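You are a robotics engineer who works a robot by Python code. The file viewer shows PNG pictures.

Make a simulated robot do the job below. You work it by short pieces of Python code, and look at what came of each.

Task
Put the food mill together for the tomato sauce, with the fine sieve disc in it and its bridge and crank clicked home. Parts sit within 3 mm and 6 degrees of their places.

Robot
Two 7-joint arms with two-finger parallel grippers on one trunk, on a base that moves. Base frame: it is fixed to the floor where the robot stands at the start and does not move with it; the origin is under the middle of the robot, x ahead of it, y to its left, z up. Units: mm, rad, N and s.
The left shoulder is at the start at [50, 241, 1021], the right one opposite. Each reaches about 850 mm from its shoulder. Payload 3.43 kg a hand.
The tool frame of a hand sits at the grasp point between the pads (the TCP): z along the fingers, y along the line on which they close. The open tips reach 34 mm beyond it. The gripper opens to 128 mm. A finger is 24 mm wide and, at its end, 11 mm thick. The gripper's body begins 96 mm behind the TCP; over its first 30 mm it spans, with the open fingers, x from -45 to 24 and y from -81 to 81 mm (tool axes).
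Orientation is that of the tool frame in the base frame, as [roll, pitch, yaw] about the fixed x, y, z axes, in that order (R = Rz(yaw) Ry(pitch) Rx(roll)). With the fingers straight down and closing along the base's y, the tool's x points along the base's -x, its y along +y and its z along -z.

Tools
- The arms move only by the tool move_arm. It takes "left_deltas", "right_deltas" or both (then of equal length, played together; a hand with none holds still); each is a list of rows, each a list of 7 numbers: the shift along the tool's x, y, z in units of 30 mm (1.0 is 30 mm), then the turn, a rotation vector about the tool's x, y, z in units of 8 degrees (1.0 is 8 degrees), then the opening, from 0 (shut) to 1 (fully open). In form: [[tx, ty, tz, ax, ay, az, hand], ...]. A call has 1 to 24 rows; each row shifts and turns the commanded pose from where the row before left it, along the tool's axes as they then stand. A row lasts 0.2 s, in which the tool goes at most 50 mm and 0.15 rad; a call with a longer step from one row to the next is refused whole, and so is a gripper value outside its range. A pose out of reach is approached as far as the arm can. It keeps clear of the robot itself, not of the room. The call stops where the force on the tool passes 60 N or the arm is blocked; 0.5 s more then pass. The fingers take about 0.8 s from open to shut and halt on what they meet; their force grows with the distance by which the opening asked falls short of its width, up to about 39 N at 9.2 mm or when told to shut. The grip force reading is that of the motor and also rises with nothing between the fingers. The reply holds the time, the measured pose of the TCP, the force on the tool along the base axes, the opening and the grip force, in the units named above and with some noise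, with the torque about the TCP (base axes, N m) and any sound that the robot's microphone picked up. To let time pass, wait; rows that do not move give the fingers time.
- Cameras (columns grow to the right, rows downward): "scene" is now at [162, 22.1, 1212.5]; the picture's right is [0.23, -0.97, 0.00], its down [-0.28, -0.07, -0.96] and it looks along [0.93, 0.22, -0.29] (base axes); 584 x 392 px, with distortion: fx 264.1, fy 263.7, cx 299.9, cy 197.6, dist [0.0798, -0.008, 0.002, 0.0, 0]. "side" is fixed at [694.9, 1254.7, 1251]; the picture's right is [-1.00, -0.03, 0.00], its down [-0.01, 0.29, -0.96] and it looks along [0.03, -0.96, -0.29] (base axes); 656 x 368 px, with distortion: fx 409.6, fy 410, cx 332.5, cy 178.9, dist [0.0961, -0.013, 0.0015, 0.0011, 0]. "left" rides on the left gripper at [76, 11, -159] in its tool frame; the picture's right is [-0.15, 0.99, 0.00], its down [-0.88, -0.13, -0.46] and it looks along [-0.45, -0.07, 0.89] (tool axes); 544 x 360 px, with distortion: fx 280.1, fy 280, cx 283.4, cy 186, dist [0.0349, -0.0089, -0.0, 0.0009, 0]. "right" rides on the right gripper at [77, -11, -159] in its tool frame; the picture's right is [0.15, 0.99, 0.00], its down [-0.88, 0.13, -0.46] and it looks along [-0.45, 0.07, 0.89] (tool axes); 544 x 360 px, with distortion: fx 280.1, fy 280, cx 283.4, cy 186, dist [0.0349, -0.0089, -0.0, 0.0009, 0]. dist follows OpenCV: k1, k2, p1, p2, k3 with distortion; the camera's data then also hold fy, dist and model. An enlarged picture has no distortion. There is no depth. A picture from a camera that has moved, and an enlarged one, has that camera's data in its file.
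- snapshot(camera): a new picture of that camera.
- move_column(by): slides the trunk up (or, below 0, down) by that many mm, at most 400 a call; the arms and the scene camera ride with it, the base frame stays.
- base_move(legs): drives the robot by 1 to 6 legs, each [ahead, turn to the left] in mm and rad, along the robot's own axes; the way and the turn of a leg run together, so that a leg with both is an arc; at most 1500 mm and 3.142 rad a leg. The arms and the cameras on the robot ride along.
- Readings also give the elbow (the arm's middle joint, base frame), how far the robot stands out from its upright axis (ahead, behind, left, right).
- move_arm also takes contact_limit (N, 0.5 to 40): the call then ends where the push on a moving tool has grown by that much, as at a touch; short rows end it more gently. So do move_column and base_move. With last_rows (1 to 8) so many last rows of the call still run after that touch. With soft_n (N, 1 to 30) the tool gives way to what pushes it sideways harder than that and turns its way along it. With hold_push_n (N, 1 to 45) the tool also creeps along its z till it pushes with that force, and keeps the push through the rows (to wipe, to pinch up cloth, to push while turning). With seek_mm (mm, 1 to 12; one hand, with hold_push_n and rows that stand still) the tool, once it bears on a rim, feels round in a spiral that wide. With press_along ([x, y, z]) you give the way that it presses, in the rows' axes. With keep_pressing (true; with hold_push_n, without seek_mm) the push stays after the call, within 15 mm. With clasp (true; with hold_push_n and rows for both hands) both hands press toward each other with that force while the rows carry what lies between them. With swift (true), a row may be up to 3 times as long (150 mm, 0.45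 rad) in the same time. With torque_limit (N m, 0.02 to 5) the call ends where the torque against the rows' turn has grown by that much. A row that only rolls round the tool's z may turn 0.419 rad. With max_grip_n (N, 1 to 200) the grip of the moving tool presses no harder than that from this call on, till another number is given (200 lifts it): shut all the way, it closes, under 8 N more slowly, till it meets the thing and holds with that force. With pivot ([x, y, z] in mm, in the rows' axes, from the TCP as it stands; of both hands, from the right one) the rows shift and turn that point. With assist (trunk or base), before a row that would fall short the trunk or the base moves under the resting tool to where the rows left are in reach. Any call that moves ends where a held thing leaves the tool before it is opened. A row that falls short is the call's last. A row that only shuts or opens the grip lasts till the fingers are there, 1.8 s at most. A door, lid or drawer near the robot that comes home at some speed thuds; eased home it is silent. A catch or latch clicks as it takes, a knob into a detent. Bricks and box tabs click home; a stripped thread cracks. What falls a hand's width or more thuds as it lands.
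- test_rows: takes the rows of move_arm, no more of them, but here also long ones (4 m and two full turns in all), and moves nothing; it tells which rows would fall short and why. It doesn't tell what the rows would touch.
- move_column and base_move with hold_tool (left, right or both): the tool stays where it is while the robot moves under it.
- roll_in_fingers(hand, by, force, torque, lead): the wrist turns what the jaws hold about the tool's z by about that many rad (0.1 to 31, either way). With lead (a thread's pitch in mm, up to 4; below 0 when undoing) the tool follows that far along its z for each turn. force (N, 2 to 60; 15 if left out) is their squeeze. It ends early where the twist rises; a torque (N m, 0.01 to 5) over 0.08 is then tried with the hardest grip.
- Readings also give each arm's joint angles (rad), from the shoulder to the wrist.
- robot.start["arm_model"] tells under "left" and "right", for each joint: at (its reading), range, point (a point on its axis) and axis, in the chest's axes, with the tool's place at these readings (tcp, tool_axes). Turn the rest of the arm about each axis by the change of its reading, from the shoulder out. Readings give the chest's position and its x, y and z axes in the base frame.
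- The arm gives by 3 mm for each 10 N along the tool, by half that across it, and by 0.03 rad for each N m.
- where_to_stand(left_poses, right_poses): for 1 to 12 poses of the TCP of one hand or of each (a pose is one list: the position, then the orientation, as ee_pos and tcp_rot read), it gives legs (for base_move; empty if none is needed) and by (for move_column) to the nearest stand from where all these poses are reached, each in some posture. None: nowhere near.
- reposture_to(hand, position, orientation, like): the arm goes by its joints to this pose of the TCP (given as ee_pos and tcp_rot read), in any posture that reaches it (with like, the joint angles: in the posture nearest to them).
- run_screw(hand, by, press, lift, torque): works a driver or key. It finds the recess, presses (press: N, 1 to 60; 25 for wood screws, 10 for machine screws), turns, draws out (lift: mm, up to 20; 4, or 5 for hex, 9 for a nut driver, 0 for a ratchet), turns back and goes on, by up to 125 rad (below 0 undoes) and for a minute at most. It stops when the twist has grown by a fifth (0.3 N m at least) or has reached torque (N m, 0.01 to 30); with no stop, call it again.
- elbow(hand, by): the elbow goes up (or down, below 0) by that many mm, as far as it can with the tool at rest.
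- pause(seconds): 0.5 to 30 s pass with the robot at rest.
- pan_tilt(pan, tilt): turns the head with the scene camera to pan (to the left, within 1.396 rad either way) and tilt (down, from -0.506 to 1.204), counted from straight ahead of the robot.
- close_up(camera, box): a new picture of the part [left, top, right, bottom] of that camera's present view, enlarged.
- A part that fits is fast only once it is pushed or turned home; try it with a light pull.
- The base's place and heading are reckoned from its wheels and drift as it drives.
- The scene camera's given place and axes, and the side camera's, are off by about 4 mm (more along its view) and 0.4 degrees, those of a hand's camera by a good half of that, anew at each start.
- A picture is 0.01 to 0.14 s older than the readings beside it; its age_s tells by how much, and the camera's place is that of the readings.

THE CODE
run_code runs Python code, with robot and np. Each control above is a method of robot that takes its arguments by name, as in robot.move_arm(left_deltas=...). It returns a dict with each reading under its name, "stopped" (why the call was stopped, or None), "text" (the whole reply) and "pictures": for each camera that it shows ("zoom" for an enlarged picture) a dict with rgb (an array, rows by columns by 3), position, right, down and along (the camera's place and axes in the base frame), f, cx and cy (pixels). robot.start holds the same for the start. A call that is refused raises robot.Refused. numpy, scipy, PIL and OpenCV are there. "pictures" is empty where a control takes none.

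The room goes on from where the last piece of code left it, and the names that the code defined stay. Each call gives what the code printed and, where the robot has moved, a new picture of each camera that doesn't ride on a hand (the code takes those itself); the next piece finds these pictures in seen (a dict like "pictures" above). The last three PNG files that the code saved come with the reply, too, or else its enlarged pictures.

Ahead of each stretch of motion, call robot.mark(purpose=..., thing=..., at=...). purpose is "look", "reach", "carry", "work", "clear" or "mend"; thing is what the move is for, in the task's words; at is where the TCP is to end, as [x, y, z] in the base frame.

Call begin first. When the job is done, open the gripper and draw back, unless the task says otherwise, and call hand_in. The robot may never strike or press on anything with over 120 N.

Request:
begin()

```text
The code runs in /workdir/runs/start0.
t: 0.0
left_ee_pos: [417.5, 435.8, 1159.6]
left_tcp_rot: [-3.141, 0.0, -3.141]
left_ft_force: [0.8, 0.4, 0.7]
left_wrist_torque: [0.01, -0.02, 0.0]
left_opening: 127.7
left_grasp_force: 0.1
left_joint angles: [-0.342, 2.505, 0.522, 0.96, 2.337, -2.011, -0.014]
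left_elbow: [154.2, 418.4, 1253.6]
right_ee_pos: [440.3, -14.9, 1160.0]
right_tcp_rot: [3.141, 0.0, 3.141]
right_ft_force: [1.2, -0.4, 0.0]
right_wrist_torque: [0.0, -0.02, 0.02]
right_opening: 127.8
right_grasp_force: 0.0
right_joint angles: [2.45, -0.068, -1.885, 0.705, 2.431, -2.011, 0.827]
right_elbow: [249.8, -200.1, 1255.4]
trunk travel left (down, up): [-192.0, 209.0]
robot x, y, heading: [-1.1, -2.5, -0.002]
stands out: [488.0, 280.0, 516.0, 295.0]
chest position: [-0.8, -0.5, 1021.3]
chest axes: [[1.0, 0.0, 0.0], [0.0, 1.0, 0.0], [0.0, 0.0, 1.0]]
head pan, tilt: [0.237, 0.293]
at 0 s; pictures: scene, side
```

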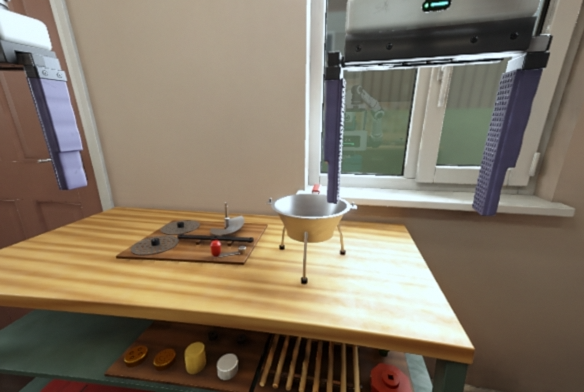

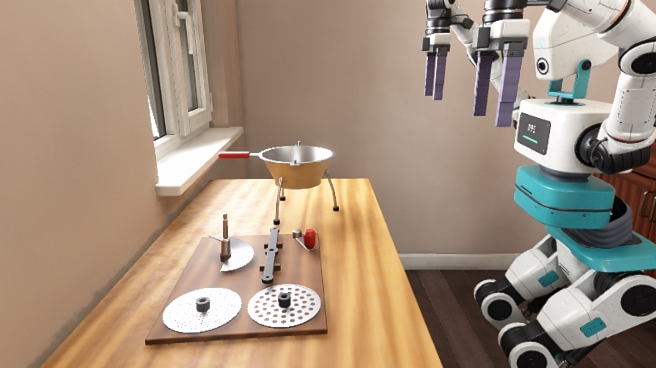

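```python
import numpy as np, cv2
from PIL import Image
print(robot.start.keys())
print(robot.start["arm_model"])
def save(p,name):
    Image.fromarray(p['rgb']).save(name)
def zoom(cam,box,name):
    r=robot.close_up(camera=cam,box=box)
    p=r['pictures']['zoom']
    save(p,name)
    return p
z1=zoom('side',[140,200,350,350],'z1.png')
z2=zoom('side',[210,125,360,235],'z2.png')
z3=zoom('scene',[110,190,280,280],'z3.png')
for k,v in z1.items():
    print(k, v.shape if k=='rgb' else v)
print({k:v for k,v in robot.start['pictures']['side'].items() if k!='rgb'})
```

```text
dict_keys(['stopped', 'text', 't', 'left_ee_pos', 'left_tcp_rot', 'left_ft_force', 'left_wrist_torque', 'left_opening', 'left_grasp_force', 'left_joint angles', 'left_elbow', 'right_ee_pos', 'right_tcp_rot', 'right_ft_force', 'right_wrist_torque', 'right_opening', 'right_grasp_force', 'right_joint angles', 'right_elbow', 'trunk travel left (down, up)', 'robot x, y, heading', 'stands out', 'chest position', 'chest axes', 'head pan, tilt', 'pictures', 'arm_model'])
{'left': {'at': [-0.34121, 2.50525, 0.5215, 0.96028, 2.33682, -2.0101, -0.01379], 'range': [[-1.15192, 2.96706], [-0.40143, 2.56563], [-2.56563, 2.56563], [0.03491, 2.51327], [-2.86234, 2.86234], [-2.00713, 2.00713], [-3.00197, 3.00197]], 'point': [[50.0, 176.7, 0.0], [50.0, 241.1, 0.0], [75.0, 296.4, 70.5], [151.8, 417.4, 234.7], [232.5, 432.9, 288.1], [417.1, 435.4, 374.9], [417.1, 435.4, 319.9]], 'axis': [[0.0, -1.0, 0.0], [0.9423, 0.0, -0.3346], [-0.2691, -0.5943, -0.7579], [0.297, 0.6974, -0.6523], [-0.9049, -0.0125, -0.4253], [0.0138, -0.9999, 0.0], [-0.0001, 0.0, 1.0]], 'slides': [False, False, False, False, False, False, False], 'tcp': [417.2, 435.4, 138.9], 'tool_axes': [[-1.0, -0.0001, -0.0001], [-0.0001, 1.0, 0.0], [0.0001, 0.0, -1.0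]]}, 'right': {'at': [2.45079, -0.0672, -1.88583, 0.70476, 2.43142, -2.0101, 0.82729], 'range': [[-1.15192, 2.96706], [-0.40143, 2.56563], [-2.56563, 2.56563], [0.03491, 2.51327], [-2.86234, 2.86234], [-2.00713, 2.00713], [-3.00197, 3.00197]], 'point': [[50.0, -176.8, 0.0], [50.0, -241.2, 0.0], [109.1, -234.9, 71.5], [251.1, -201.4, 233.4], [315.1, -151.0, 288.1], [440.1, -15.2, 374.9], [440.1, -15.2, 319.9]], 'axis': [[0.0, -1.0, 0.0], [0.7707, 0.0, -0.6372], [0.6358, 0.0672, 0.7689], [-0.746, 0.3091, 0.5898], [0.6126, 0.6658, 0.4259], [0.7359, -0.6771, 0.0001], [0.0006, 0.0005, -1.0]], 'slides': [False, False, False, False, False, False, False], 'tcp': [440.2, -15.1, 138.9], 'tool_axes': [[-1.0, 0.0003, -0.0006], [0.0003, 1.0, 0.0005], [0.0006, 0.0005, -1.0]]}}
position [ 694.9 1254.7 1251. ]
right [-0.9994 -0.0333  0.    ]
down [-0.0096  0.289  -0.9573]
along [ 0.0318 -0.9568 -0.2891]
f 1036.3
cx 544.9
cy -52.0
age_s 0.083
rgb (373, 656, 3)
{'position': array([ 694.9, 1254.7, 1251. ]), 'right': array([-0.9994, -0.0333,  0.    ]), 'down': array([-0.0096,  0.289 , -0.9573]), 'along': array([ 0.0318, -0.9568, -0.2891]), 'f': 409.6, 'cx': 332.5, 'cy': 178.9, 'fy': 410.0, 'dist': array([ 0.0961, -0.013 ,  0.0015,  0.0011,  0.    ]), 'model': 'radial', 'age_s': 0.083}
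at 0 s; pictures: z1.png, z2.png, z3.png
```

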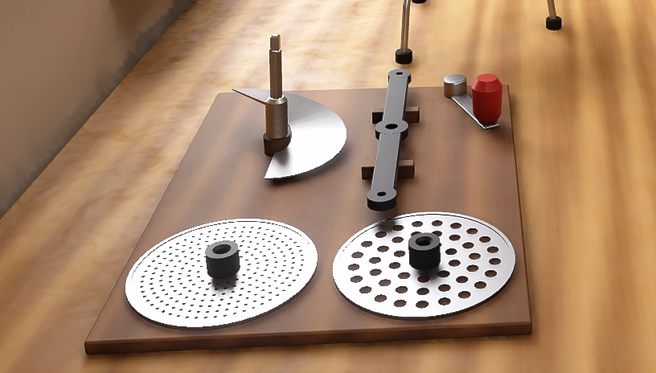

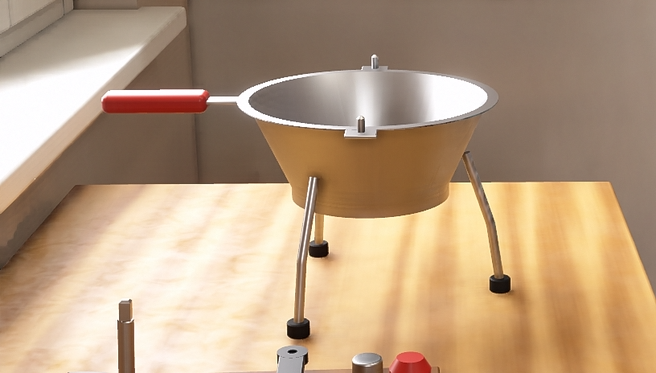

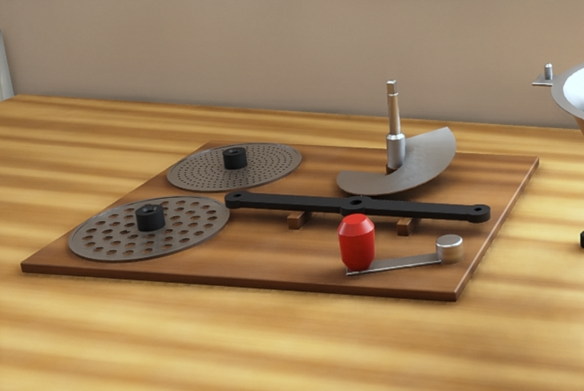

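```python
z4=zoom('side',[195,205,295,280],'z1.png')
z5=zoom('side',[245,220,335,290],'z2.png')
z6=zoom('scene',[190,195,270,265],'z3.png')
```

```text
at 0 s; pictures: z1.png, z2.png, z3.png
```

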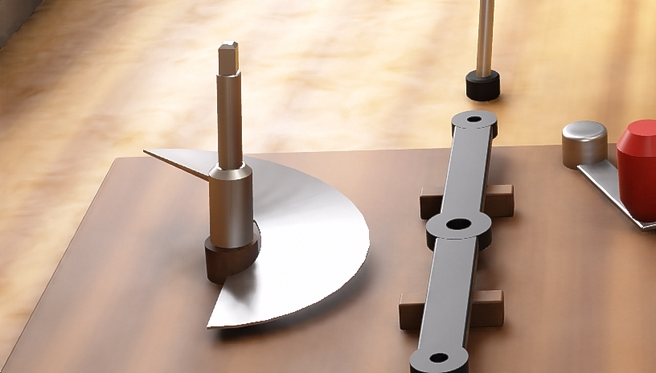

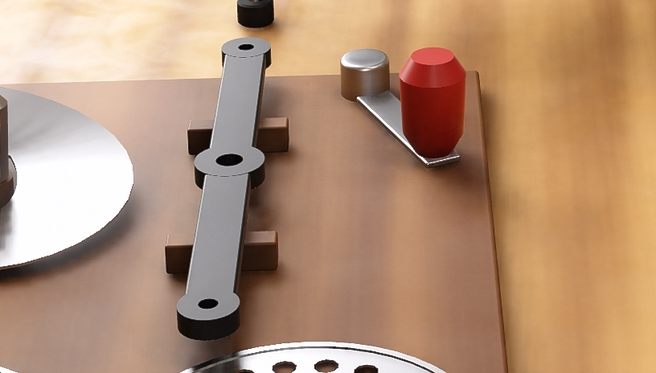

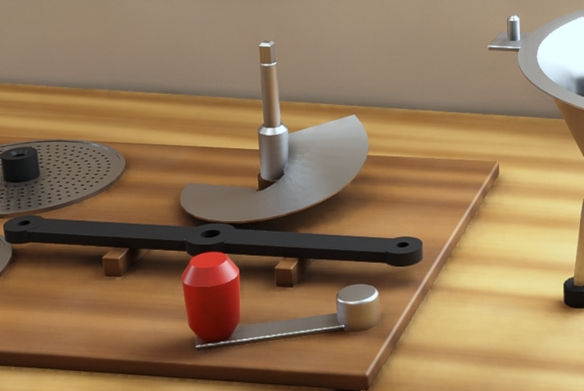

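```python
z7=zoom('scene',[258,175,368,290],'z1.png')
z8=zoom('side',[155,275,255,340],'z2.png')
z9=zoom('scene',[120,205,210,265],'z3.png')
```

```text
at 0 s; pictures: z1.png, z2.png, z3.png
```

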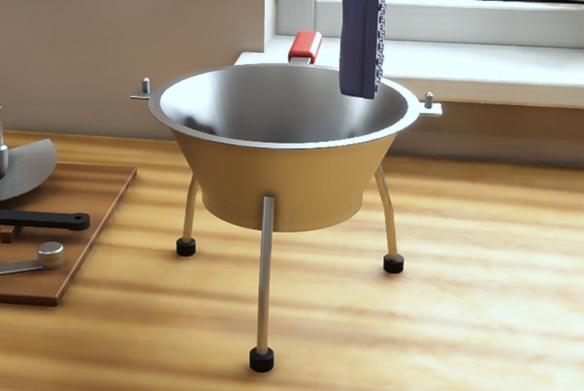

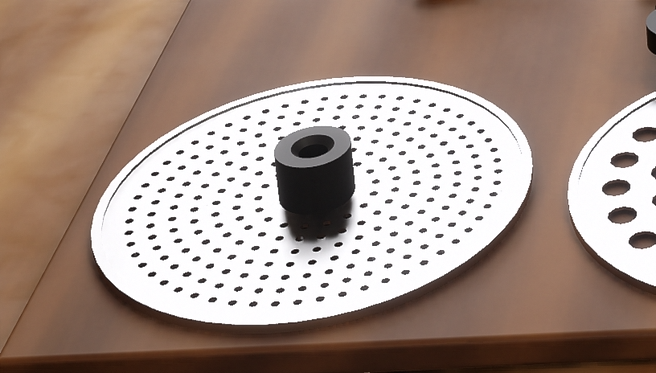

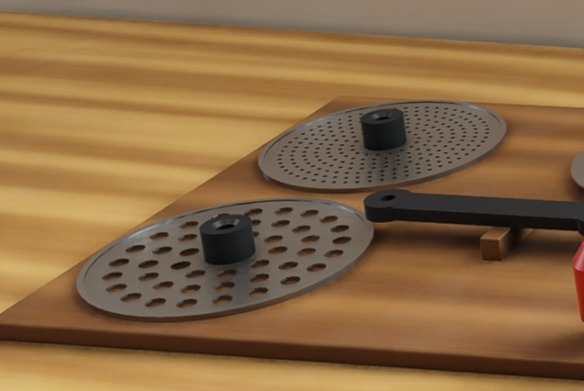

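```python
def snap(cam,name=None):
    r=robot.snapshot(camera=cam)
    p=r['pictures'][cam]
    if name: save(p,name)
    return p
l0=snap('left','z1.png'); r0=snap('right','z2.png')
print({k:v for k,v in l0.items() if k!='rgb'})
```

```text
{'position': array([ 339.5,  447.1, 1319.2]), 'right': array([1.472e-01, 9.891e-01, 9.000e-04]), 'down': array([ 0.8807, -0.1315,  0.455 ]), 'along': array([ 0.4502, -0.0662, -0.8905]), 'f': 280.1, 'cx': 283.4, 'cy': 186.0, 'fy': 280.0, 'dist': array([ 0.0349, -0.0089, -0.    ,  0.0009,  0.    ]), 'model': 'radial', 'age_s': 0.048}
at 0 s; pictures: z1.png, z2.png
```

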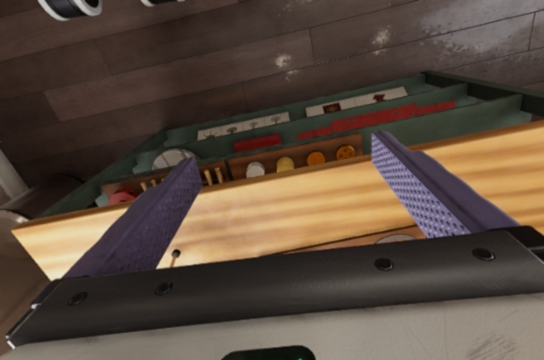

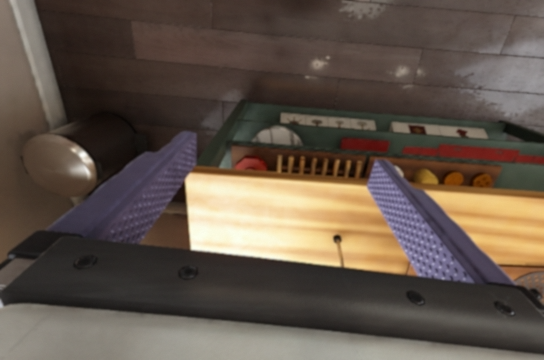

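```python
def ray(p,uv):
    u,v=uv
    if 'dist' in p:
        K=np.array([[p['f'],0,p['cx']],[0,p.get('fy',p['f']),p['cy']],[0,0,1]])
        x,y=cv2.undistortPoints(np.array([[[u,v]]],float),K,np.array(p['dist'],float))[0,0]
    else:
        x=(u-p['cx'])/p['f']; y=(v-p['cy'])/p['f']
    d=np.array(p['along'])+x*np.array(p['right'])+y*np.array(p['down'])
    return np.array(p['position'],float), d/np.linalg.norm(d)
def tri(*obs):
    A=np.zeros((3,3));b=np.zeros(3)
    rs=[ray(p,uv) for p,uv in obs]
    for o,d in rs:
        M=np.eye(3)-np.outer(d,d);A+=M;b+=M@o
    X=np.linalg.solve(A,b)
    return X,[round(float(np.linalg.norm(np.cross(X-o,d))),1) for o,d in rs]
def onz(p,uv,z):
    o,d=ray(p,uv); return o+d*(z-o[2])/d[2]
def proj(p,X):
    X=np.atleast_2d(np.array(X,float))-p['position']
    x=X@p['right']/(X@p['along']); y=X@p['down']/(X@p['along'])
    if 'dist' in p:
        k1,k2,p1,p2,k3=p['dist']; r2=x*x+y*y; s=1+k1*r2+k2*r2**2+k3*r2**3
        x,y=x*s+2*p1*x*y+p2*(r2+2*x*x), y*s+p1*(r2+2*y*y)+2*p2*x*y
    return np.stack([p['f']*x+p['cx'],p.get('fy',p['f'])*y+p['cy']],1)
np.set_printoptions(precision=1,suppress=True)
F={'fine':((z8,(312,146)),(z9,(382,116))),
'coarse':((z1,(424,241)),(z9,(225,222))),
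'shaft top':((z4,(228,44)),(z6,(266,43))),
'shaft sq base':((z4,(229,74)),(z6,(268,64))),
'collar top':((z4,(230,168)),(z6,(272,126))),
'brL':((z5,(207,303)),(z6,(24,222))),
'brC':((z5,(229,160)),(z6,(210,233))),
'brR':((z5,(246,47)),(z6,(403,244))),
'crank hub':((z5,(365,56)),(z6,(358,291))),
'knob':((z5,(433,54)),(z6,(209,259))),
'pinL':((z2,(361,117)),(z7,(146,79))),
'pinR':((z2,(374,55)),(z7,(429,93))),
'pinLbase':((z2,(361,133)),(z7,(146,94))),
'pinRbase':((z2,(374,67)),(z7,(428,108))),
'board NL':((z1,(531,322)),(z3,(21,264))),
'board NR':((z1,(508,85)),(z3,(456,293))),
'board FR':((z1,(217,93)),(z3,(539,156))),
'board FL':((z1,(84,342)),(z3,(209,143))),
'foot N':((z2,(500,283)),(z7,(261,359))),
'foot L':((z2,(298,327)),(z7,(186,246))),
'foot R':((z2,(318,249)),(z7,(394,263))),
}
P={}
for k,o in F.items():
    P[k],e=tri(*o); print(k,P[k],e)
```

```text
fine [933.5 648.4 850.2] [2.2, 2.2]
coarse [797.6 633.5 850.2] [1.9, 1.9]
shaft top [941.9 469.8 935.4] [1.4, 1.4]
shaft sq base [942.4 469.8 921.8] [1.6, 1.6]
collar top [944.5 471.9 880.1] [1.5, 1.5]
brL [838.4 574.1 851.6] [1.8, 1.8]
brC [850.6 462.5 851. ] [1.4, 1.4]
brR [863.  350.2 850.7] [1.1, 1.1]
crank hub [809.4 352.4 848.2] [1.0, 1.0]
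knob [773.  414.9 877.1] [1.2, 1.2]
pinL [ 821.   264.9 1001.1] [0.5, 0.5]
pinR [ 836.3   41.9 1001.5] [0.7, 0.7]
pinLbase [821.1 265.2 988.7] [0.8, 0.8]
pinRbase [836.3  41.9 990. ] [1.3, 1.3]
board NL [720.1 693.  830.3] [3.0, 3.0]
board NR [761.2 325.3 829. ] [1.1, 1.1]
board FR [1037.3  358.4  830.8] [1.7, 1.7]
board FL [993.2 725.9 831.3] [4.8, 4.8]
foot N [721.  146.4 826.6] [0.9, 0.9]
foot L [876.  251.5 827.5] [1.5, 1.5]
foot R [888.9  64.6 826.4] [0.7, 0.7]
at 0 s; pictures: none, as the robot has not moved
```

```python
S=robot.start['pictures']
for uv in [(0,295),(240,321),(473,349),(405,226),(115,208)]:
    print(uv,onz(S['scene'],uv,820))
for uv in [(369,179),(441,367),(405,275)]:
    print(uv,onz(S['side'],uv,820))
pi=np.pi
poses=[[933,648,868,pi,0,pi],[933,648,1060,pi,0,pi],[829,153,1060,pi,0,pi],[829,153,950,pi,0,pi],[942,470,900,pi,0,pi],[851,462,870,pi,0,pi/2],[829,153,1100,pi,0,pi/2],[809,352,865,pi,0,pi]]
r=robot.where_to_stand(left_poses=poses); print(r['text'])
zb=zoom('side',[430,150,656,368],'z1.png')
zc=zoom('scene',[0,280,300,392],'z2.png')
```

```text
(0, 295) [540.4 802.6 820. ]
(240, 321) [566.9 243.  820. ]
(473, 349) [ 609.7 -180.2  820. ]
(405, 226) [1159.9 -143.2  820. ]
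(115, 208) [1082.5 1085.1  820. ]
(369, 179) [ 609.7 -175.   820. ]
(441, 367) [556.5 751.7 820. ]
(405, 275) [572.1 499.8 820. ]
legs: [[0.0, 0.644], [375.0, 0.0], [0.0, -1.168]]
by: 200.0
at 0 s; pictures: scene, side, z1.png, z2.png
```

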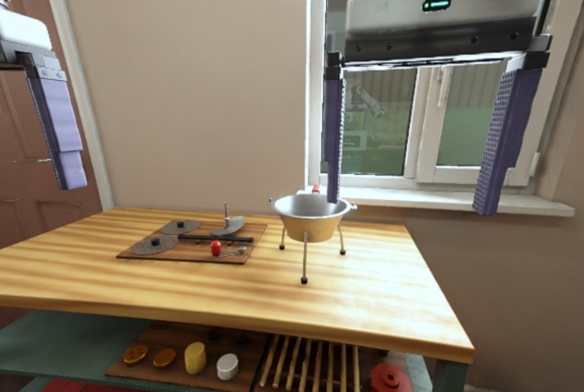

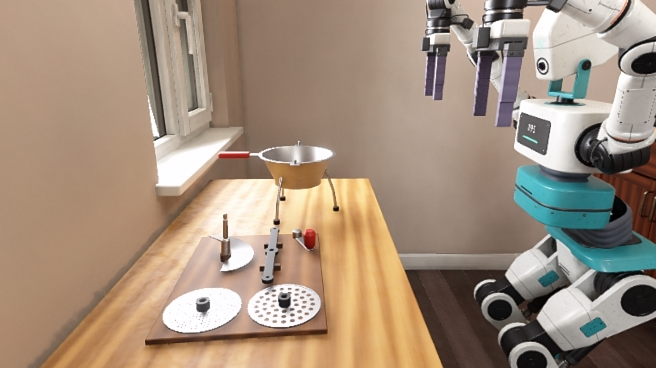

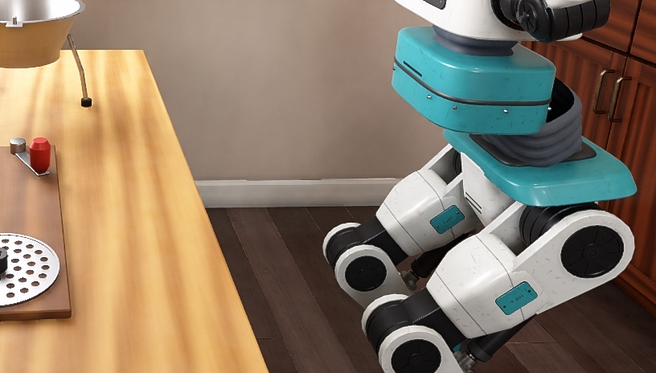

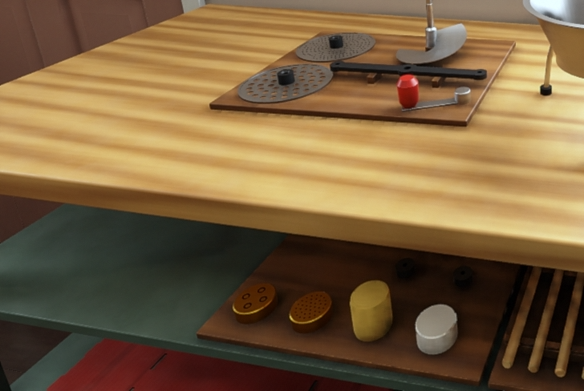

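```python
from scipy.spatial.transform import Rotation as Rot
from scipy.optimize import least_squares
AM=robot.start['arm_model']
def fk(hand,q):
    m=AM[hand]; R=np.eye(3); t=np.zeros(3); pts=[]
    for i in range(7):
        a=np.array(m['axis'][i]); a=a/np.linalg.norm(a); p=np.array(m['point'][i])
        pts.append(R@p+t)
        Ri=Rot.from_rotvec(a*(q[i]-m['at'][i])).as_matrix()
        t=R@(p-Ri@p)+t; R=R@Ri
    return R@np.array(m['tcp'])+t, R@np.array(m['tool_axes']).T, np.array(pts)
def Rdown(yaw): return Rot.from_euler('xyz',[np.pi,0,yaw]).as_matrix()
def ik(hand,pos,R,q0):
    rg=np.array(AM[hand]['range']); mid=rg.mean(1); half=(rg[:,1]-rg[:,0])/2
    q0=np.clip(q0,rg[:,0]+1e-3,rg[:,1]-1e-3)
    def f(q):
        p,Rq,_=fk(hand,q)
        return np.r_[p-pos,300*Rot.from_matrix(Rq@R.T).as_rotvec(),0.5*(q-q0),1.0*((q-mid)/half)**3]
    s=least_squares(f,q0,bounds=(rg[:,0],rg[:,1]))
    return s.x,np.linalg.norm(s.fun[:6])
d=np.radians
seq=[([933,648,960],150),([933,648,868],150),([829,153,1070],150),([829,153,950],150),([942,470,918],130),([829,153,1130],130),([851,462,872],96),([829,153,1090],94),([809,352,866],120),([829,153,1080],120)]
np.set_printoptions(precision=2,suppress=True)
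for (bx,by,h,up) in [(300,225,-0.524,200),(310,230,-0.55,160),(320,200,-0.5,180)]:
    Rz=Rot.from_euler('z',h).as_matrix(); c=np.array([bx,by,1021+up]); q=np.array(AM['left']['at'])
    print('stand',bx,by,h,up,'right tcp',Rz@np.array(AM['right']['tcp'])+c)
    for p,y in seq:
        q,e=ik('left',Rz.T@(np.array(p)-c),Rz.T@Rdown(d(y)),q)
        print(p,y,q,round(e,1),'elbow',(Rz@fk('left',q)[2][3]+c).round())
for uv,y in [((360,335),130),((323,250),-130),((393,60),0)]:
    o,dd=ray(zb,uv); print(o+dd*(y-o[1])/dd[1])
```

```text
stand 300 225 -0.524 200 right tcp [ 673.58   -8.33 1359.9 ]
[933, 648, 960] 150 [-0.34  1.54  0.31  1.19  1.56 -1.52 -0.39] 0.0 elbow [ 633.  669. 1211.]
[933, 648, 868] 150 [ 0.07  1.35 -0.14  1.11  1.4  -1.42 -0.42] 0.0 elbow [ 636.  658. 1153.]
[829, 153, 1070] 150 [ 1.57  0.68 -1.3   1.6   1.58 -1.84  0.92] 0.0 elbow [ 773.  437. 1226.]
[829, 153, 950] 150 [ 1.49  0.71 -1.57  1.63  1.51 -1.52  0.92] 0.0 elbow [ 772.  448. 1201.]
[942, 470, 918] 130 [ 1.34  1.35 -1.5   1.43  1.54 -1.41 -0.26] 0.0 elbow [ 688.  623. 1202.]
[829, 153, 1130] 130 [ 1.96  0.66 -1.67  1.53  1.87 -1.72  0.52] 0.0 elbow [ 758.  441. 1315.]
[851, 462, 872] 96 [ 1.34  1.52 -1.7   1.82  1.47 -1.23 -0.63] 0.0 elbow [ 648.  659. 1210.]
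[829, 153, 1090] 94 [ 1.89  0.69 -1.69  1.58  1.82 -1.65 -0.09] 0.0 elbow [ 763.  445. 1297.]
[809, 352, 866] 120 [ 1.33  1.3  -1.69  1.98  1.37 -1.27  0.18] 0.0 elbow [ 695.  615. 1194.]
[829, 153, 1080] 120 [ 1.85  0.69 -1.67  1.59  1.79 -1.65  0.37] 0.0 elbow [ 765.  446. 1289.]
stand 310 230 -0.55 160 right tcp [ 677.39  -12.96 1319.9 ]
[933, 648, 960] 150 [-0.49  1.42  0.73  1.28  1.37 -1.76 -0.37] 0.0 elbow [ 638.  674. 1144.]
[933, 648, 868] 150 [-0.42  1.37  0.43  1.25  1.4  -1.51 -0.38] 0.0 elbow [ 634.  673. 1125.]
[829, 153, 1070] 150 [-0.89  2.52  1.    1.61  2.11 -1.43  0.82] 0.0 elbow [ 746.  440. 1337.]
[829, 153, 950] 150 [-1.08  2.53  0.9   1.69  1.95 -1.18  0.89] 0.0 elbow [ 768.  427. 1294.]
[942, 470, 918] 130 [-0.67  1.89  0.33  1.53  1.85 -1.23 -0.26] 0.0 elbow [ 698.  618. 1250.]
[829, 153, 1130] 130 [-0.81  2.56  1.03  1.51  2.19 -1.56  0.42] 0.0 elbow [ 732.  438. 1358.]
[851, 462, 872] 96 [-0.62  1.46  0.45  1.92  1.43 -1.44 -0.61] 0.0 elbow [ 641.  673. 1151.]
[829, 153, 1090] 94 [-0.88  2.53  1.03  1.58  2.12 -1.49 -0.16] 0.0 elbow [ 743.  441. 1340.]
[809, 352, 866] 120 [-0.78  2.03  0.32  2.08  1.63 -0.98  0.24] 0.0 elbow [ 719.  585. 1269.]
[829, 153, 1080] 120 [-0.88  2.53  1.    1.6   2.12 -1.45  0.29] 0.0 elbow [ 743.  440. 1341.]
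stand 320 200 -0.5 180 right tcp [ 699.07  -24.29 1339.9 ]
[933, 648, 960] 150 [-0.43  1.47  0.56  1.22  1.44 -1.65 -0.43] 0.0 elbow [ 633.  656. 1174.]
[933, 648, 868] 150 [-0.19  1.43  0.07  1.16  1.49 -1.41 -0.44] 0.0 elbow [ 637.  652. 1155.]
[829, 153, 1070] 150 [ 1.6   0.72 -1.27  1.7   1.63 -1.88  0.97] 0.0 elbow [ 786.  436. 1213.]
[829, 153, 950] 150 [ 1.54  0.77 -1.58  1.75  1.54 -1.55  0.96] 0.0 elbow [ 784.  450. 1193.]
[942, 470, 918] 130 [ 1.39  1.41 -1.5   1.51  1.55 -1.45 -0.28] 0.0 elbow [ 684.  621. 1190.]
[829, 153, 1130] 130 [ 2.02  0.7  -1.68  1.61  1.92 -1.74  0.55] 0.0 elbow [ 766.  441. 1308.]
[851, 462, 872] 96 [ 1.39  1.6  -1.7   1.89  1.48 -1.28 -0.66] 0.0 elbow [ 638.  655. 1196.]
[829, 153, 1090] 94 [ 1.95  0.73 -1.7   1.67  1.87 -1.67 -0.06] 0.0 elbow [ 771.  446. 1290.]
[809, 352, 866] 120 [ 1.38  1.38 -1.7   2.07  1.38 -1.31  0.17] 0.0 elbow [ 690.  616. 1184.]
[829, 153, 1080] 120 [ 1.92  0.73 -1.68  1.68  1.84 -1.67  0.4 ] 0.0 elbow [ 774.  447. 1282.]
[219.25 130.   371.49]
[ 212.86 -130.    384.63]
[171.02   0.   859.27]
at 0 s; pictures: none, as the robot has not moved
```

```python
robot.mark(purpose="reach",thing="fine sieve disc",at=[880,393,1360])
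r=robot.move_column(by=200); print(r['text'])
r=robot.base_move(legs=[[0,0.644],[380,0],[0,-1.16]]); print(r['text'])
r=robot.pan_tilt(pan=0.9,tilt=0.8); print(r['text'])
last=r
```

```text
t: 3.0
left_ee_pos: [416.1, 435.1, 1360.0]
left_tcp_rot: [-3.141, 0.0, -3.141]
left_ft_force: [0.4, -0.9, 0.3]
left_wrist_torque: [0.05, 0.02, -0.01]
left_opening: 127.7
left_grasp_force: 0.2
left_joint angles: [-0.339, 2.503, 0.52, 0.967, 2.337, -2.007, -0.01]
left_elbow: [150.8, 416.4, 1456.7]
right_ee_pos: [440.6, -14.4, 1359.6]
right_tcp_rot: [3.141, 0.0, 3.141]
right_ft_force: [-0.8, -0.5, -0.8]
right_wrist_torque: [-0.01, 0.01, -0.02]
right_opening: 127.8
right_grasp_force: 0.0
right_joint angles: [2.449, -0.063, -1.88, 0.712, 2.428, -2.007, 0.831]
right_elbow: [250.3, -202.1, 1452.2]
trunk travel left (down, up): [-392.0, 9.0]
robot x, y, heading: [-1.1, -2.5, -0.002]
stands out: [489.0, 280.0, 516.0, 295.0]
chest position: [-0.0, 0.5, 1221.2]
chest axes: [[1.0, 0.0, -0.0002], [0.0, 1.0, 0.0], [0.0002, 0.0, 1.0]]
head pan, tilt: [0.237, 0.293]
t: 10.1
left_ee_pos: [881.9, 396.0, 1358.8]
left_tcp_rot: [3.14, 0.0, 2.62]
left_ft_force: [0.0, 0.9, -0.4]
left_wrist_torque: [-0.02, 0.02, 0.02]
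left_opening: 127.7
left_grasp_force: 0.0
left_joint angles: [-0.34, 2.503, 0.522, 0.963, 2.335, -2.009, -0.012]
left_elbow: [642.8, 513.0, 1454.8]
right_ee_pos: [677.5, -5.7, 1358.9]
right_tcp_rot: [3.142, 0.0, 2.619]
right_ft_force: [0.5, -0.2, -0.4]
right_wrist_torque: [-0.02, -0.03, -0.05]
right_opening: 127.8
right_grasp_force: 0.1
right_joint angles: [2.447, -0.065, -1.876, 0.712, 2.424, -2.009, 0.833]
right_elbow: [421.2, -75.5, 1457.0]
trunk travel left (down, up): [-393.0, 8.0]
robot x, y, heading: [300.4, 223.4, -0.527]
stands out: [488.0, 280.0, 517.0, 295.0]
chest position: [304.2, 226.7, 1221.8]
chest axes: [[0.8664, -0.4994, 0.0], [0.4994, 0.8664, -0.0003], [0.0001, 0.0002, 1.0]]
head pan, tilt: [0.237, 0.293]
t: 11.6
left_ee_pos: [882.4, 396.1, 1359.4]
left_tcp_rot: [3.14, 0.001, 2.616]
left_ft_force: [0.0, -0.2, -0.2]
left_wrist_torque: [-0.03, 0.0, -0.01]
left_opening: 127.7
left_grasp_force: 0.0
left_joint angles: [-0.34, 2.503, 0.522, 0.963, 2.335, -2.009, -0.012]
left_elbow: [642.8, 513.0, 1454.8]
right_ee_pos: [677.4, -6.2, 1358.9]
right_tcp_rot: [3.142, 0.0, 2.619]
right_ft_force: [0.3, 1.2, -0.4]
right_wrist_torque: [0.01, 0.0, -0.01]
right_opening: 127.8
right_grasp_force: 0.1
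right_joint angles: [2.449, -0.065, -1.876, 0.712, 2.424, -2.009, 0.833]
right_elbow: [421.8, -74.7, 1455.9]
trunk travel left (down, up): [-393.0, 8.0]
robot x, y, heading: [300.3, 223.4, -0.527]
stands out: [488.0, 280.0, 517.0, 295.0]
chest position: [304.2, 226.5, 1221.8]
chest axes: [[0.8662, -0.4997, 0.0], [0.4997, 0.8662, 0.0], [0.0, 0.0, 1.0]]
head pan, tilt: [0.902, 0.798]
at 12 s; pictures: scene, side
```

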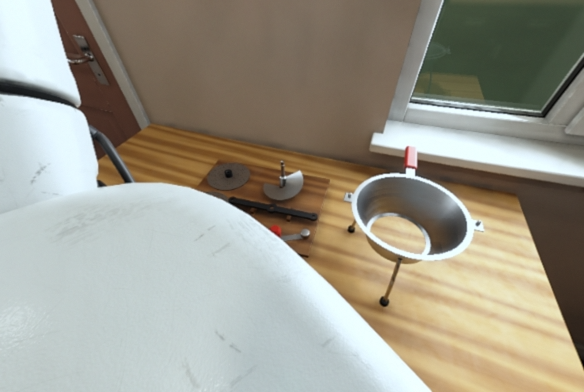

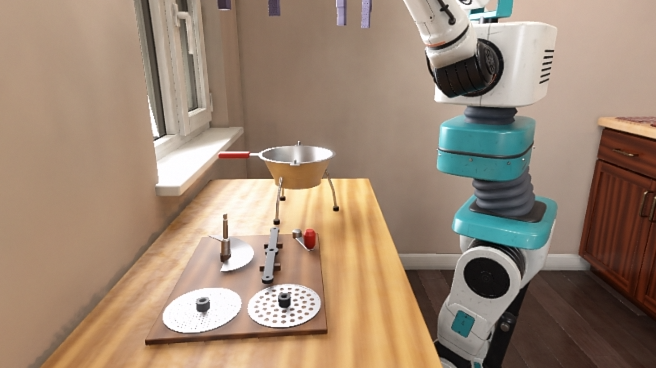

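```python
l1=snap('left','z1.png')
s1=zoom('scene',[335,145,495,275],'z2.png')
s2=zoom('scene',[200,150,330,250],'z3.png')
print({k:v for k,v in s1.items() if k!='rgb'})
print({k:v for k,v in l1.items() if k!='rgb'})
print({k:v for k,v in seen['side'].items() if k!='rgb'})
for k in P: print(k,proj(l1,P[k])[0],proj(s1,P[k])[0],proj(s2,P[k])[0])
```

```text
{'position': array([ 440.4,  221.5, 1367.5]), 'right': array([ 0.37, -0.93,  0.  ]), 'down': array([-0.67, -0.26, -0.7 ]), 'along': array([ 0.65,  0.26, -0.72]), 'f': 799.5, 'cx': -45.1, 'cy': 158.9, 'age_s': 0.02}
{'position': array([ 822.6,  444. , 1518.6]), 'right': array([0.62, 0.78, 0.  ]), 'down': array([ 0.7 , -0.55,  0.46]), 'along': array([ 0.36, -0.28, -0.89]), 'f': 280.1, 'cx': 283.4, 'cy': 186.0, 'fy': 280.0, 'dist': array([ 0.03, -0.01, -0.  ,  0.  ,  0.  ]), 'model': 'radial', 'age_s': 0.048}
{'position': array([ 694.9, 1254.7, 1251. ]), 'right': array([-1.  , -0.03,  0.  ]), 'down': array([-0.01,  0.29, -0.96]), 'along': array([ 0.03, -0.96, -0.29]), 'f': 409.6, 'cx': 332.5, 'cy': 178.9, 'fy': 410.0, 'dist': array([ 0.1 , -0.01,  0.  ,  0.  ,  0.  ]), 'model': 'radial', 'age_s': 0.083}
fine [396.4   18.05] [-259.14   79.  ] [149.22  82.95]
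coarse [354.8 -43.2] [-327.99  175.05] [ 59.99 207.42]
shaft top [331.2   85.96] [-96.88  47.06] [359.49  41.56]
shaft sq base [330.34  85.21] [-95.98  58.9 ] [360.66  56.91]
collar top [328.81  82.72] [-95.01  92.51] [361.92 100.46]
brL [339.81   1.65] [-245.83  161.03] [166.46 189.26]
brC [298.34  46.95] [-127.79  186.1 ] [319.44 221.74]
brR [261.87  86.65] [ -1.84 212.59] [482.66 256.08]
crank hub [246.81  65.54] [-26.65 260.94] [450.5  318.74]
knob [256.3   29.38] [-118.57  249.38] [331.38 303.75]
pinL [205.4  109.98] [109.19 145.22] [626.55 168.77]
pinR [133.8  184.12] [484.94 226.02] [1113.49  273.49]
pinLbase [207.24 108.48] [106.12 158.21] [622.57 185.61]
pinRbase [136.44 181.68] [475.95 238.13] [1101.85  289.18]
board NL [ 358.43 -112.01] [-434.1   233.31] [-77.53 282.93]
board NR [224.11  54.38] [-16.57 332.81] [463.58 411.87]
board FR [309.36 140.18] [ 47.55 100.67] [546.67 111.04]
board FL [440.89  17.3 ] [-287.12   42.48] [112.96  35.62]
foot N [157.15  91.57] [207.1 465.3] [753.44 583.57]
foot L [235.27 116.11] [112.23 252.44] [630.48 307.72]
foot R [186.95 163.59] [345.42 310.41] [932.69 382.85]
at 12 s; pictures: z1.png, z2.png, z3.png
```

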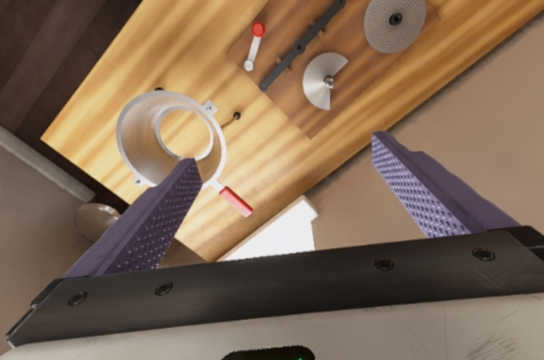

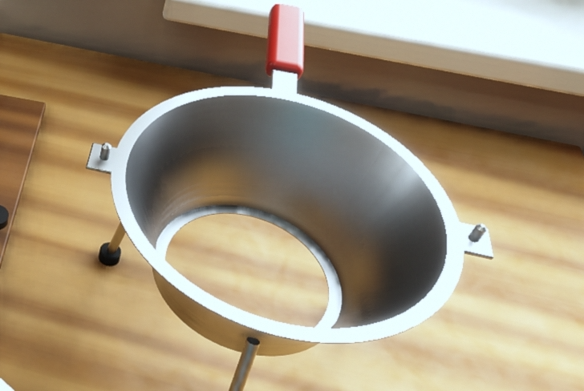

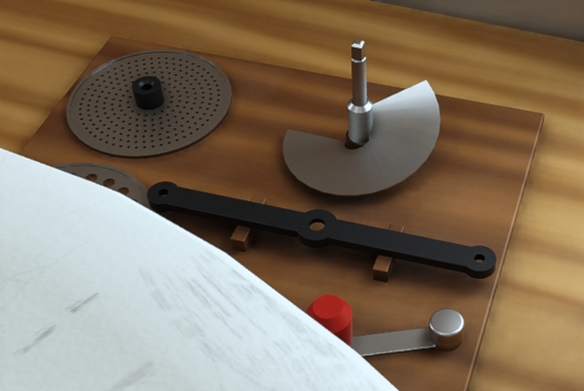

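```python
np.set_printoptions(precision=4,suppress=True)
def zat(cam,X,w,name=None,ref=None):
    ref=ref or snap(cam)
    u,v=proj(ref,X)[0]; H,W=ref['rgb'].shape[:2]; h=w*H/W
    u=min(max(u,w/2),W-w/2); v=min(max(v,h/2),H-h/2)
    r=robot.close_up(camera=cam,box=[int(round(u-w/2)),int(round(v-h/2)),int(round(u+w/2)),int(round(v+h/2))])
    p=r['pictures']['zoom']
    if name: save(p,name)
    return p
a1=zoom('left',[90,80,260,195],'z1.png')
a2=zoom('left',[280,48,375,112],'z2.png')
a3=zoom('left',[225,0,365,95],'z3.png')
print({k:v for k,v in a2.items() if k!='rgb'})
print(robot.snapshot(camera='left')['text'])
```

```text
{'position': array([ 822.6,  444. , 1518.6]), 'right': array([0.6212, 0.7836, 0.0005]), 'down': array([ 0.6973, -0.553 ,  0.4559]), 'along': array([ 0.3576, -0.283 , -0.89  ]), 'f': 1583.3, 'cx': 24.5, 'cy': 774.1, 'age_s': 0.048}
taken
at 12 s; pictures: z1.png, z2.png, z3.png
```

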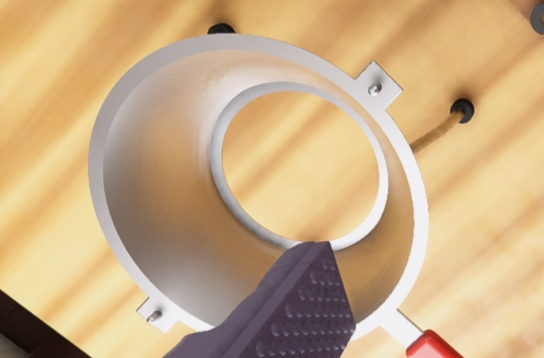

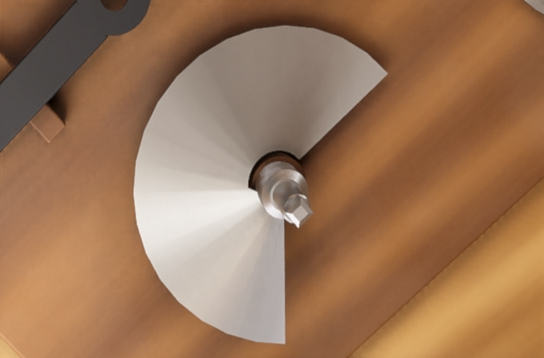

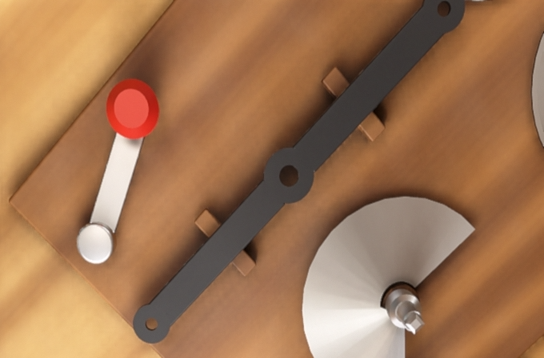

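```python
s3=zat('scene',[942,470,900],70,'z1.png')
s4=zat('scene',P['pinL'],70,'z2.png')
s5=zat('scene',P['pinR'],70,'z3.png')
print(s3['f'],s4['f'],s5['f'])
```

```text
2202.7 2199.0 2247.9
at 12 s; pictures: z1.png, z2.png, z3.png
```

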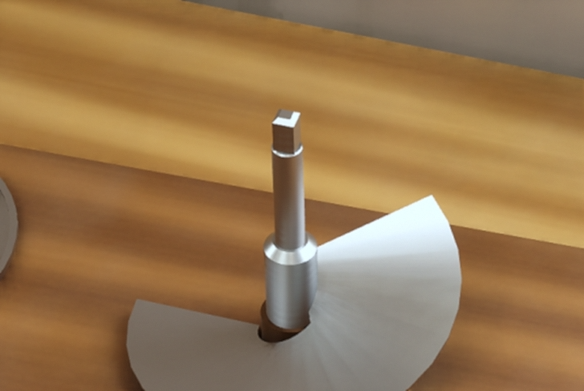

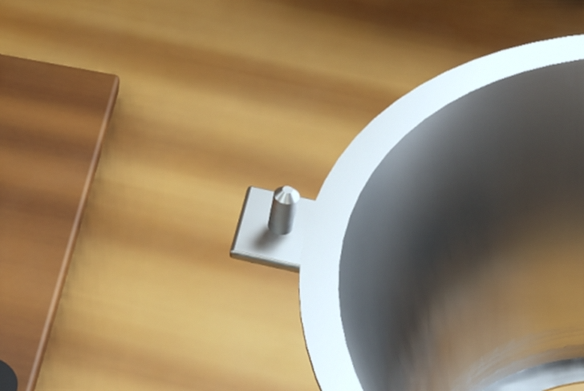

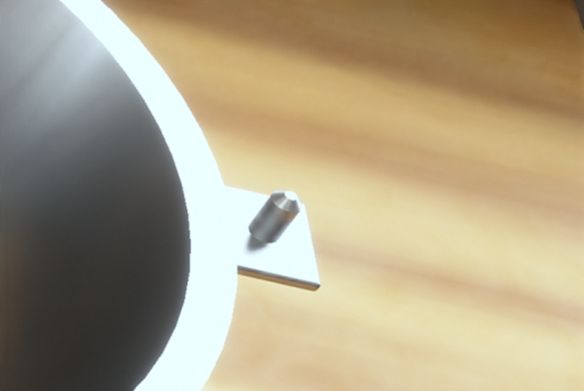

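```python
from scipy.spatial.transform import Slerp
np.set_printoptions(precision=2,suppress=True)
def pose(r=None,hand='left'):
    r=r or last
    return np.array(r[hand+'_ee_pos'],float), Rot.from_euler('xyz',r[hand+'_tcp_rot']).as_matrix()
grip=1.0
def mkrows(pts,R1=None,op=None,step=42,blend=40,rstep=0.12,start=None,ease=True,rspan=(0,1),ospan=(0,0.8),n=None):
    p0,R0=start or pose()
    R1=R0 if R1 is None else R1
    op=grip if op is None else op
    W=[p0]+[np.array(p,float) for p in pts]
    path=[W[0]]
    for i in range(1,len(W)-1):
        a,b,c=W[i-1],W[i],W[i+1]
        la,lc=np.linalg.norm(b-a),np.linalg.norm(c-b)
        bl=blend[i-1] if hasattr(blend,'__len__') else blend
        A=b+(a-b)/la*min(bl,la/2); C=b+(c-b)/lc*min(bl,lc/2)
        for t in np.linspace(0,1,20): path.append((1-t)**2*A+2*t*(1-t)*b+t*t*C)
    path.append(W[-1]); path=np.array(path)
    s=np.r_[0,np.cumsum(np.linalg.norm(np.diff(path,axis=0),axis=1))]; L=s[-1]
    rv=Rot.from_matrix(R0.T@R1).as_rotvec(); ang=np.linalg.norm(rv)/(rspan[1]-rspan[0])
    for k in ([n] if n else range(1,25)):
        w=np.array([min(1,(i+1)/3,(k-i)/3) if ease else 1 for i in range(k)],float); w/=w.sum()
        if w.max()*L<=step and w.max()*ang<=rstep: break
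    fr=np.cumsum(w); rows=[]; pp,Rp=p0,R0
    for f in fr:
        p=np.array([np.interp(f*L,s,path[:,j]) for j in range(3)])
        fr_=np.clip((f-rspan[0])/(rspan[1]-rspan[0]),0,1)
        R=R0@Rot.from_rotvec(rv*fr_).as_matrix()
        fo=np.clip((f-ospan[0])/(ospan[1]-ospan[0]),0,1)
        rows.append([*(Rp.T@(p-pp)/30),*(Rot.from_matrix(Rp.T@R).as_rotvec()/np.radians(8)),grip+(op-grip)*fo])
        pp,Rp=p,R
    return [[float(x) for x in r] for r in rows]
def show(r):
    skip=('right_','trunk','robot x','stands','chest axes','head')
    print('\n'.join(l for l in r['text'].split('\n') if not l.startswith(skip)))
def run(rows,**kw):
    global last,grip
    r=robot.move_arm(left_deltas=rows,**kw); last=r; grip=rows[-1][6]; show(r); return r
print(tri((z8,(312,146)),(s2,(147,85)),(l1,(395,18))))
rows=mkrows([[933,647,990],[933,647,915]],Rdown(d(150)),op=0.45,blend=100)
print(len(rows)); print(robot.test_rows(left_deltas=rows)['text'])
f1=zoom('left',[150,135,240,195],'z1.png')
f2=zoom('left',[345,110,435,170],'z2.png')
pose1=pose()
```

```text
(array([932.44, 647.51, 850.7 ]), [2.6, 2.1, 1.6])
15
every row is in reach
at 12 s; pictures: scene, side, z1.png, z2.png
```

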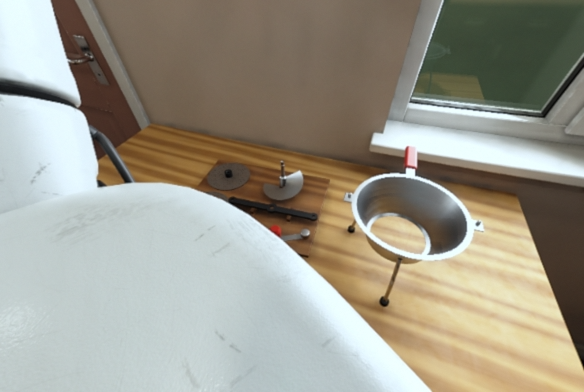

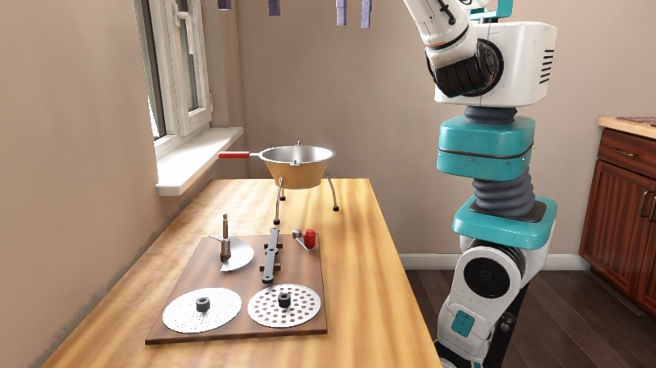

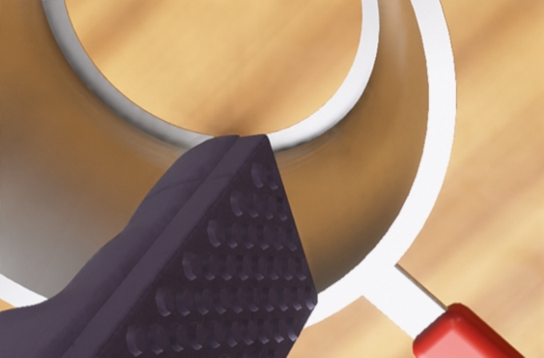

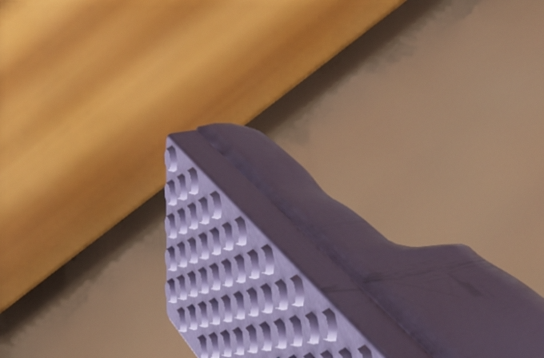

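```python
p0,R0=pose1
for sx in (12,-12):
    print(proj(f1,p0+R0@[sx,-63.9,34]),proj(f2,p0+R0@[sx,63.9,34]))
robot.mark(purpose="reach",thing="fine sieve disc",at=[933,647,870])
r=run(rows)
pose2=pose()
l2=snap('left','z1.png')
b1=zat('left',[933,647,850],150,'z2.png',ref=l2)
b2=zat('side',[933,647,865],110,'z3.png')
```

```text
[[265.67 123.16]] [[158.77 124.88]]
[[319.   295.75]] [[159.69 312.42]]
t: 15.1
left_ee_pos: [931.1, 646.7, 914.2]
left_tcp_rot: [-3.141, 0.001, 2.623]
left_ft_force: [0.5, -0.8, 0.0]
left_wrist_torque: [0.04, -0.02, -0.01]
left_opening: 57.1
left_grasp_force: 0.0
left_joint angles: [0.143, 1.576, -0.396, 1.204, 1.669, -1.335, -0.374]
left_elbow: [641.1, 667.5, 1220.7]
left joints allow a turn about the tool's z of: [2.618, -3.316]
chest position: [304.1, 226.4, 1221.8]
at 15 s; pictures: scene, side, z1.png, z2.png, z3.png
```

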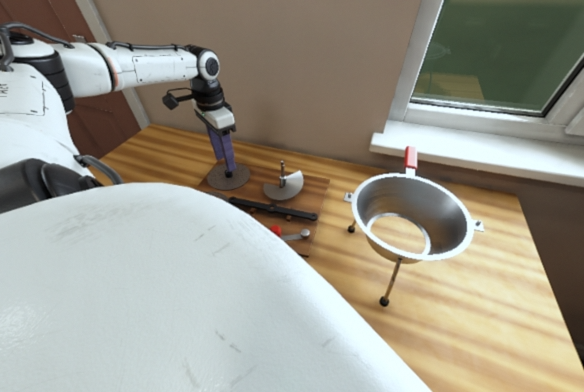

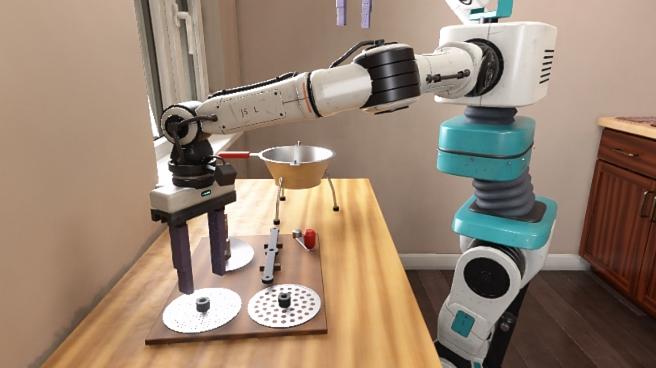

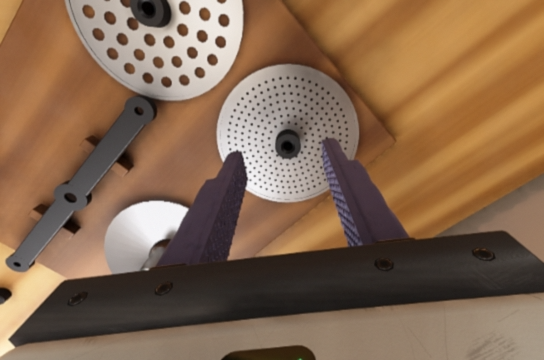

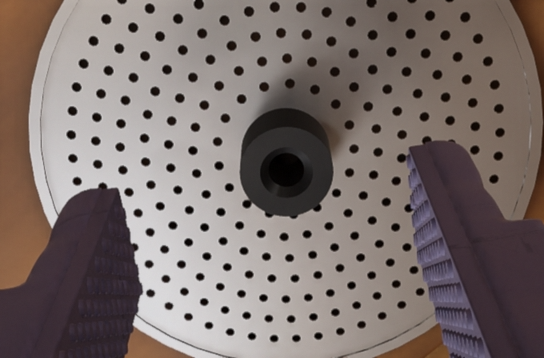

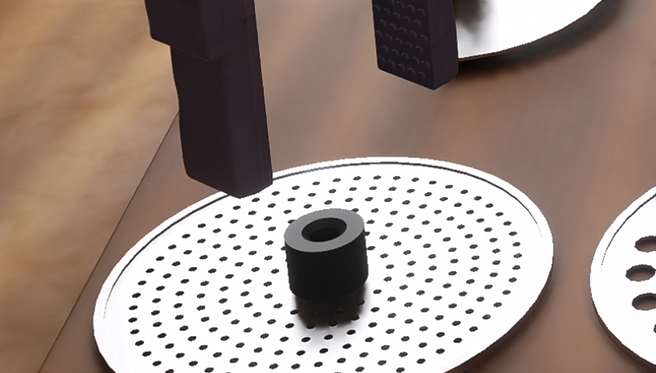

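```python
from scipy.ndimage import map_coordinates, gaussian_filter
def fitcirc(p,uv,z,rad,win=(6,3,2),angs=None,draw=None,fixr=False):
    im=gaussian_filter(np.sqrt(p['rgb'].astype(float)),(0.8,0.8,0)); H,W=im.shape[:2]
    c=onz(p,uv,z); th=np.radians(np.arange(0,360,3) if angs is None else angs)
    for w in win:
        U=np.stack([np.cos(th),np.sin(th),0*th],1); T=np.stack([-np.sin(th),np.cos(th),0*th],1)
        q=proj(p,c+rad*U); t=proj(p,c+rad*U+0.01*T)-q; t/=np.linalg.norm(t,axis=1)[:,None]; nn=np.stack([t[:,1],-t[:,0]],1)
        s=np.arange(-w,w+.01,0.25); E=[];px=[]
        for qi,ni in zip(q,nn):
            if not(w<qi[0]<W-w and w<qi[1]<H-w): continue
            L=qi+s[:,None]*ni
            v=np.stack([map_coordinates(im[...,k],[L[:,1],L[:,0]],order=3,prefilter=False) for k in range(3)],1)
            g=np.linalg.norm(np.gradient(v,axis=0),axis=1); j=g.argmax()
            if 0<j<len(s)-1: E.append(onz(p,L[j],z)[:2]); px.append(L[j])
        E=np.array(E); sc=np.linalg.norm(c-p['position'])/p['f']; r0=rad
        so=least_squares(lambda x:np.linalg.norm(E-x[:2],axis=1)-(r0 if fixr else x[2]),[c[0],c[1],rad],loss='cauchy',f_scale=0.5*sc)
        c=np.r_[so.x[:2],z]; rad=so.x[2]
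    if draw is not None: draw.append((p,np.array(px),c,rad))
    return c,round(rad,2),proj(p,c)[0],round(float(np.median(abs(so.fun))/sc),2)
def sheet(items,name,sz=300):
    tiles=[]
    for p,px,c,rad in items:
        th=np.linspace(0,2*np.pi,25); q=proj(p,c+rad*np.stack([np.cos(th),np.sin(th),0*th],1))
        m=(q.max(0)+q.min(0))/2; h=(q.max(0)-q.min(0)).max()*0.7; k=sz/2/h
        M=np.array([[k,0,sz/2-k*m[0]],[0,k,sz/2-k*m[1]]])
        t=cv2.warpAffine((255*(p['rgb']/255)**0.7).astype(np.uint8),M,(sz,sz),flags=cv2.INTER_CUBIC)
        for x in np.r_[q,proj(p,c)]: cv2.circle(t,tuple(np.round(M@np.r_[x,1]).astype(int).tolist()),1,(0,255,0),-1)
        tiles.append(t)
    while len(tiles)%4 and len(tiles)>4: tiles.append(tiles[0]*0)
    Image.fromarray(np.vstack([np.hstack(tiles[i:i+4]) for i in range(0,len(tiles),4)])).save(name)
def crop(p,uv,h,name=None,k=None,pts=None,gam=0.8):
    k=k or 360/h; sz=int(2*h*k)
    M=np.array([[k,0,sz/2-k*uv[0]],[0,k,sz/2-k*uv[1]]])
    t=cv2.warpAffine((255*(p['rgb']/255)**gam).astype(np.uint8),M,(sz,sz),flags=cv2.INTER_CUBIC)
    if pts is not None:
        for x in proj(p,pts): cv2.circle(t,tuple(np.round(M@np.r_[x,1]).astype(int).tolist()),2,(0,255,0),-1)
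    if name: Image.fromarray(t).save(name)
    return t
b3=zat('left',P['brL'],100,ref=l2); b4=zat('left',P['brC'],100,ref=l2); b5=zat('left',P['brR'],100,ref=l2)
b6=zat('scene',[933,647,865],80,'z2.png')
Image.fromarray(np.vstack([b3['rgb'],b4['rgb'],b5['rgb']])).save('z3.png')
D=[]
for p,uv in [(b1,(287,172)),(b2,(324,229)),(z9,(382,116)),(s2,(147,85))]:
    print(fitcirc(p,uv,850.5,12,draw=D,win=(4,2)))
sheet(D,'z1.png')
```

```text
(array([933.65, 650.7 , 850.5 ]), np.float64(11.74), array([287.3 , 171.51]), 0.74)
(array([935.49, 645.87, 850.5 ]), np.float64(10.94), array([324.04, 229.38]), 0.16)
(array([927.98, 645.99, 850.5 ]), np.float64(10.89), array([381.36, 115.92]), 0.08)
(array([930.33, 649.33, 850.5 ]), np.float64(10.98), array([145.88,  84.79]), 0.08)
at 15 s; pictures: z2.png, z3.png, z1.png
```

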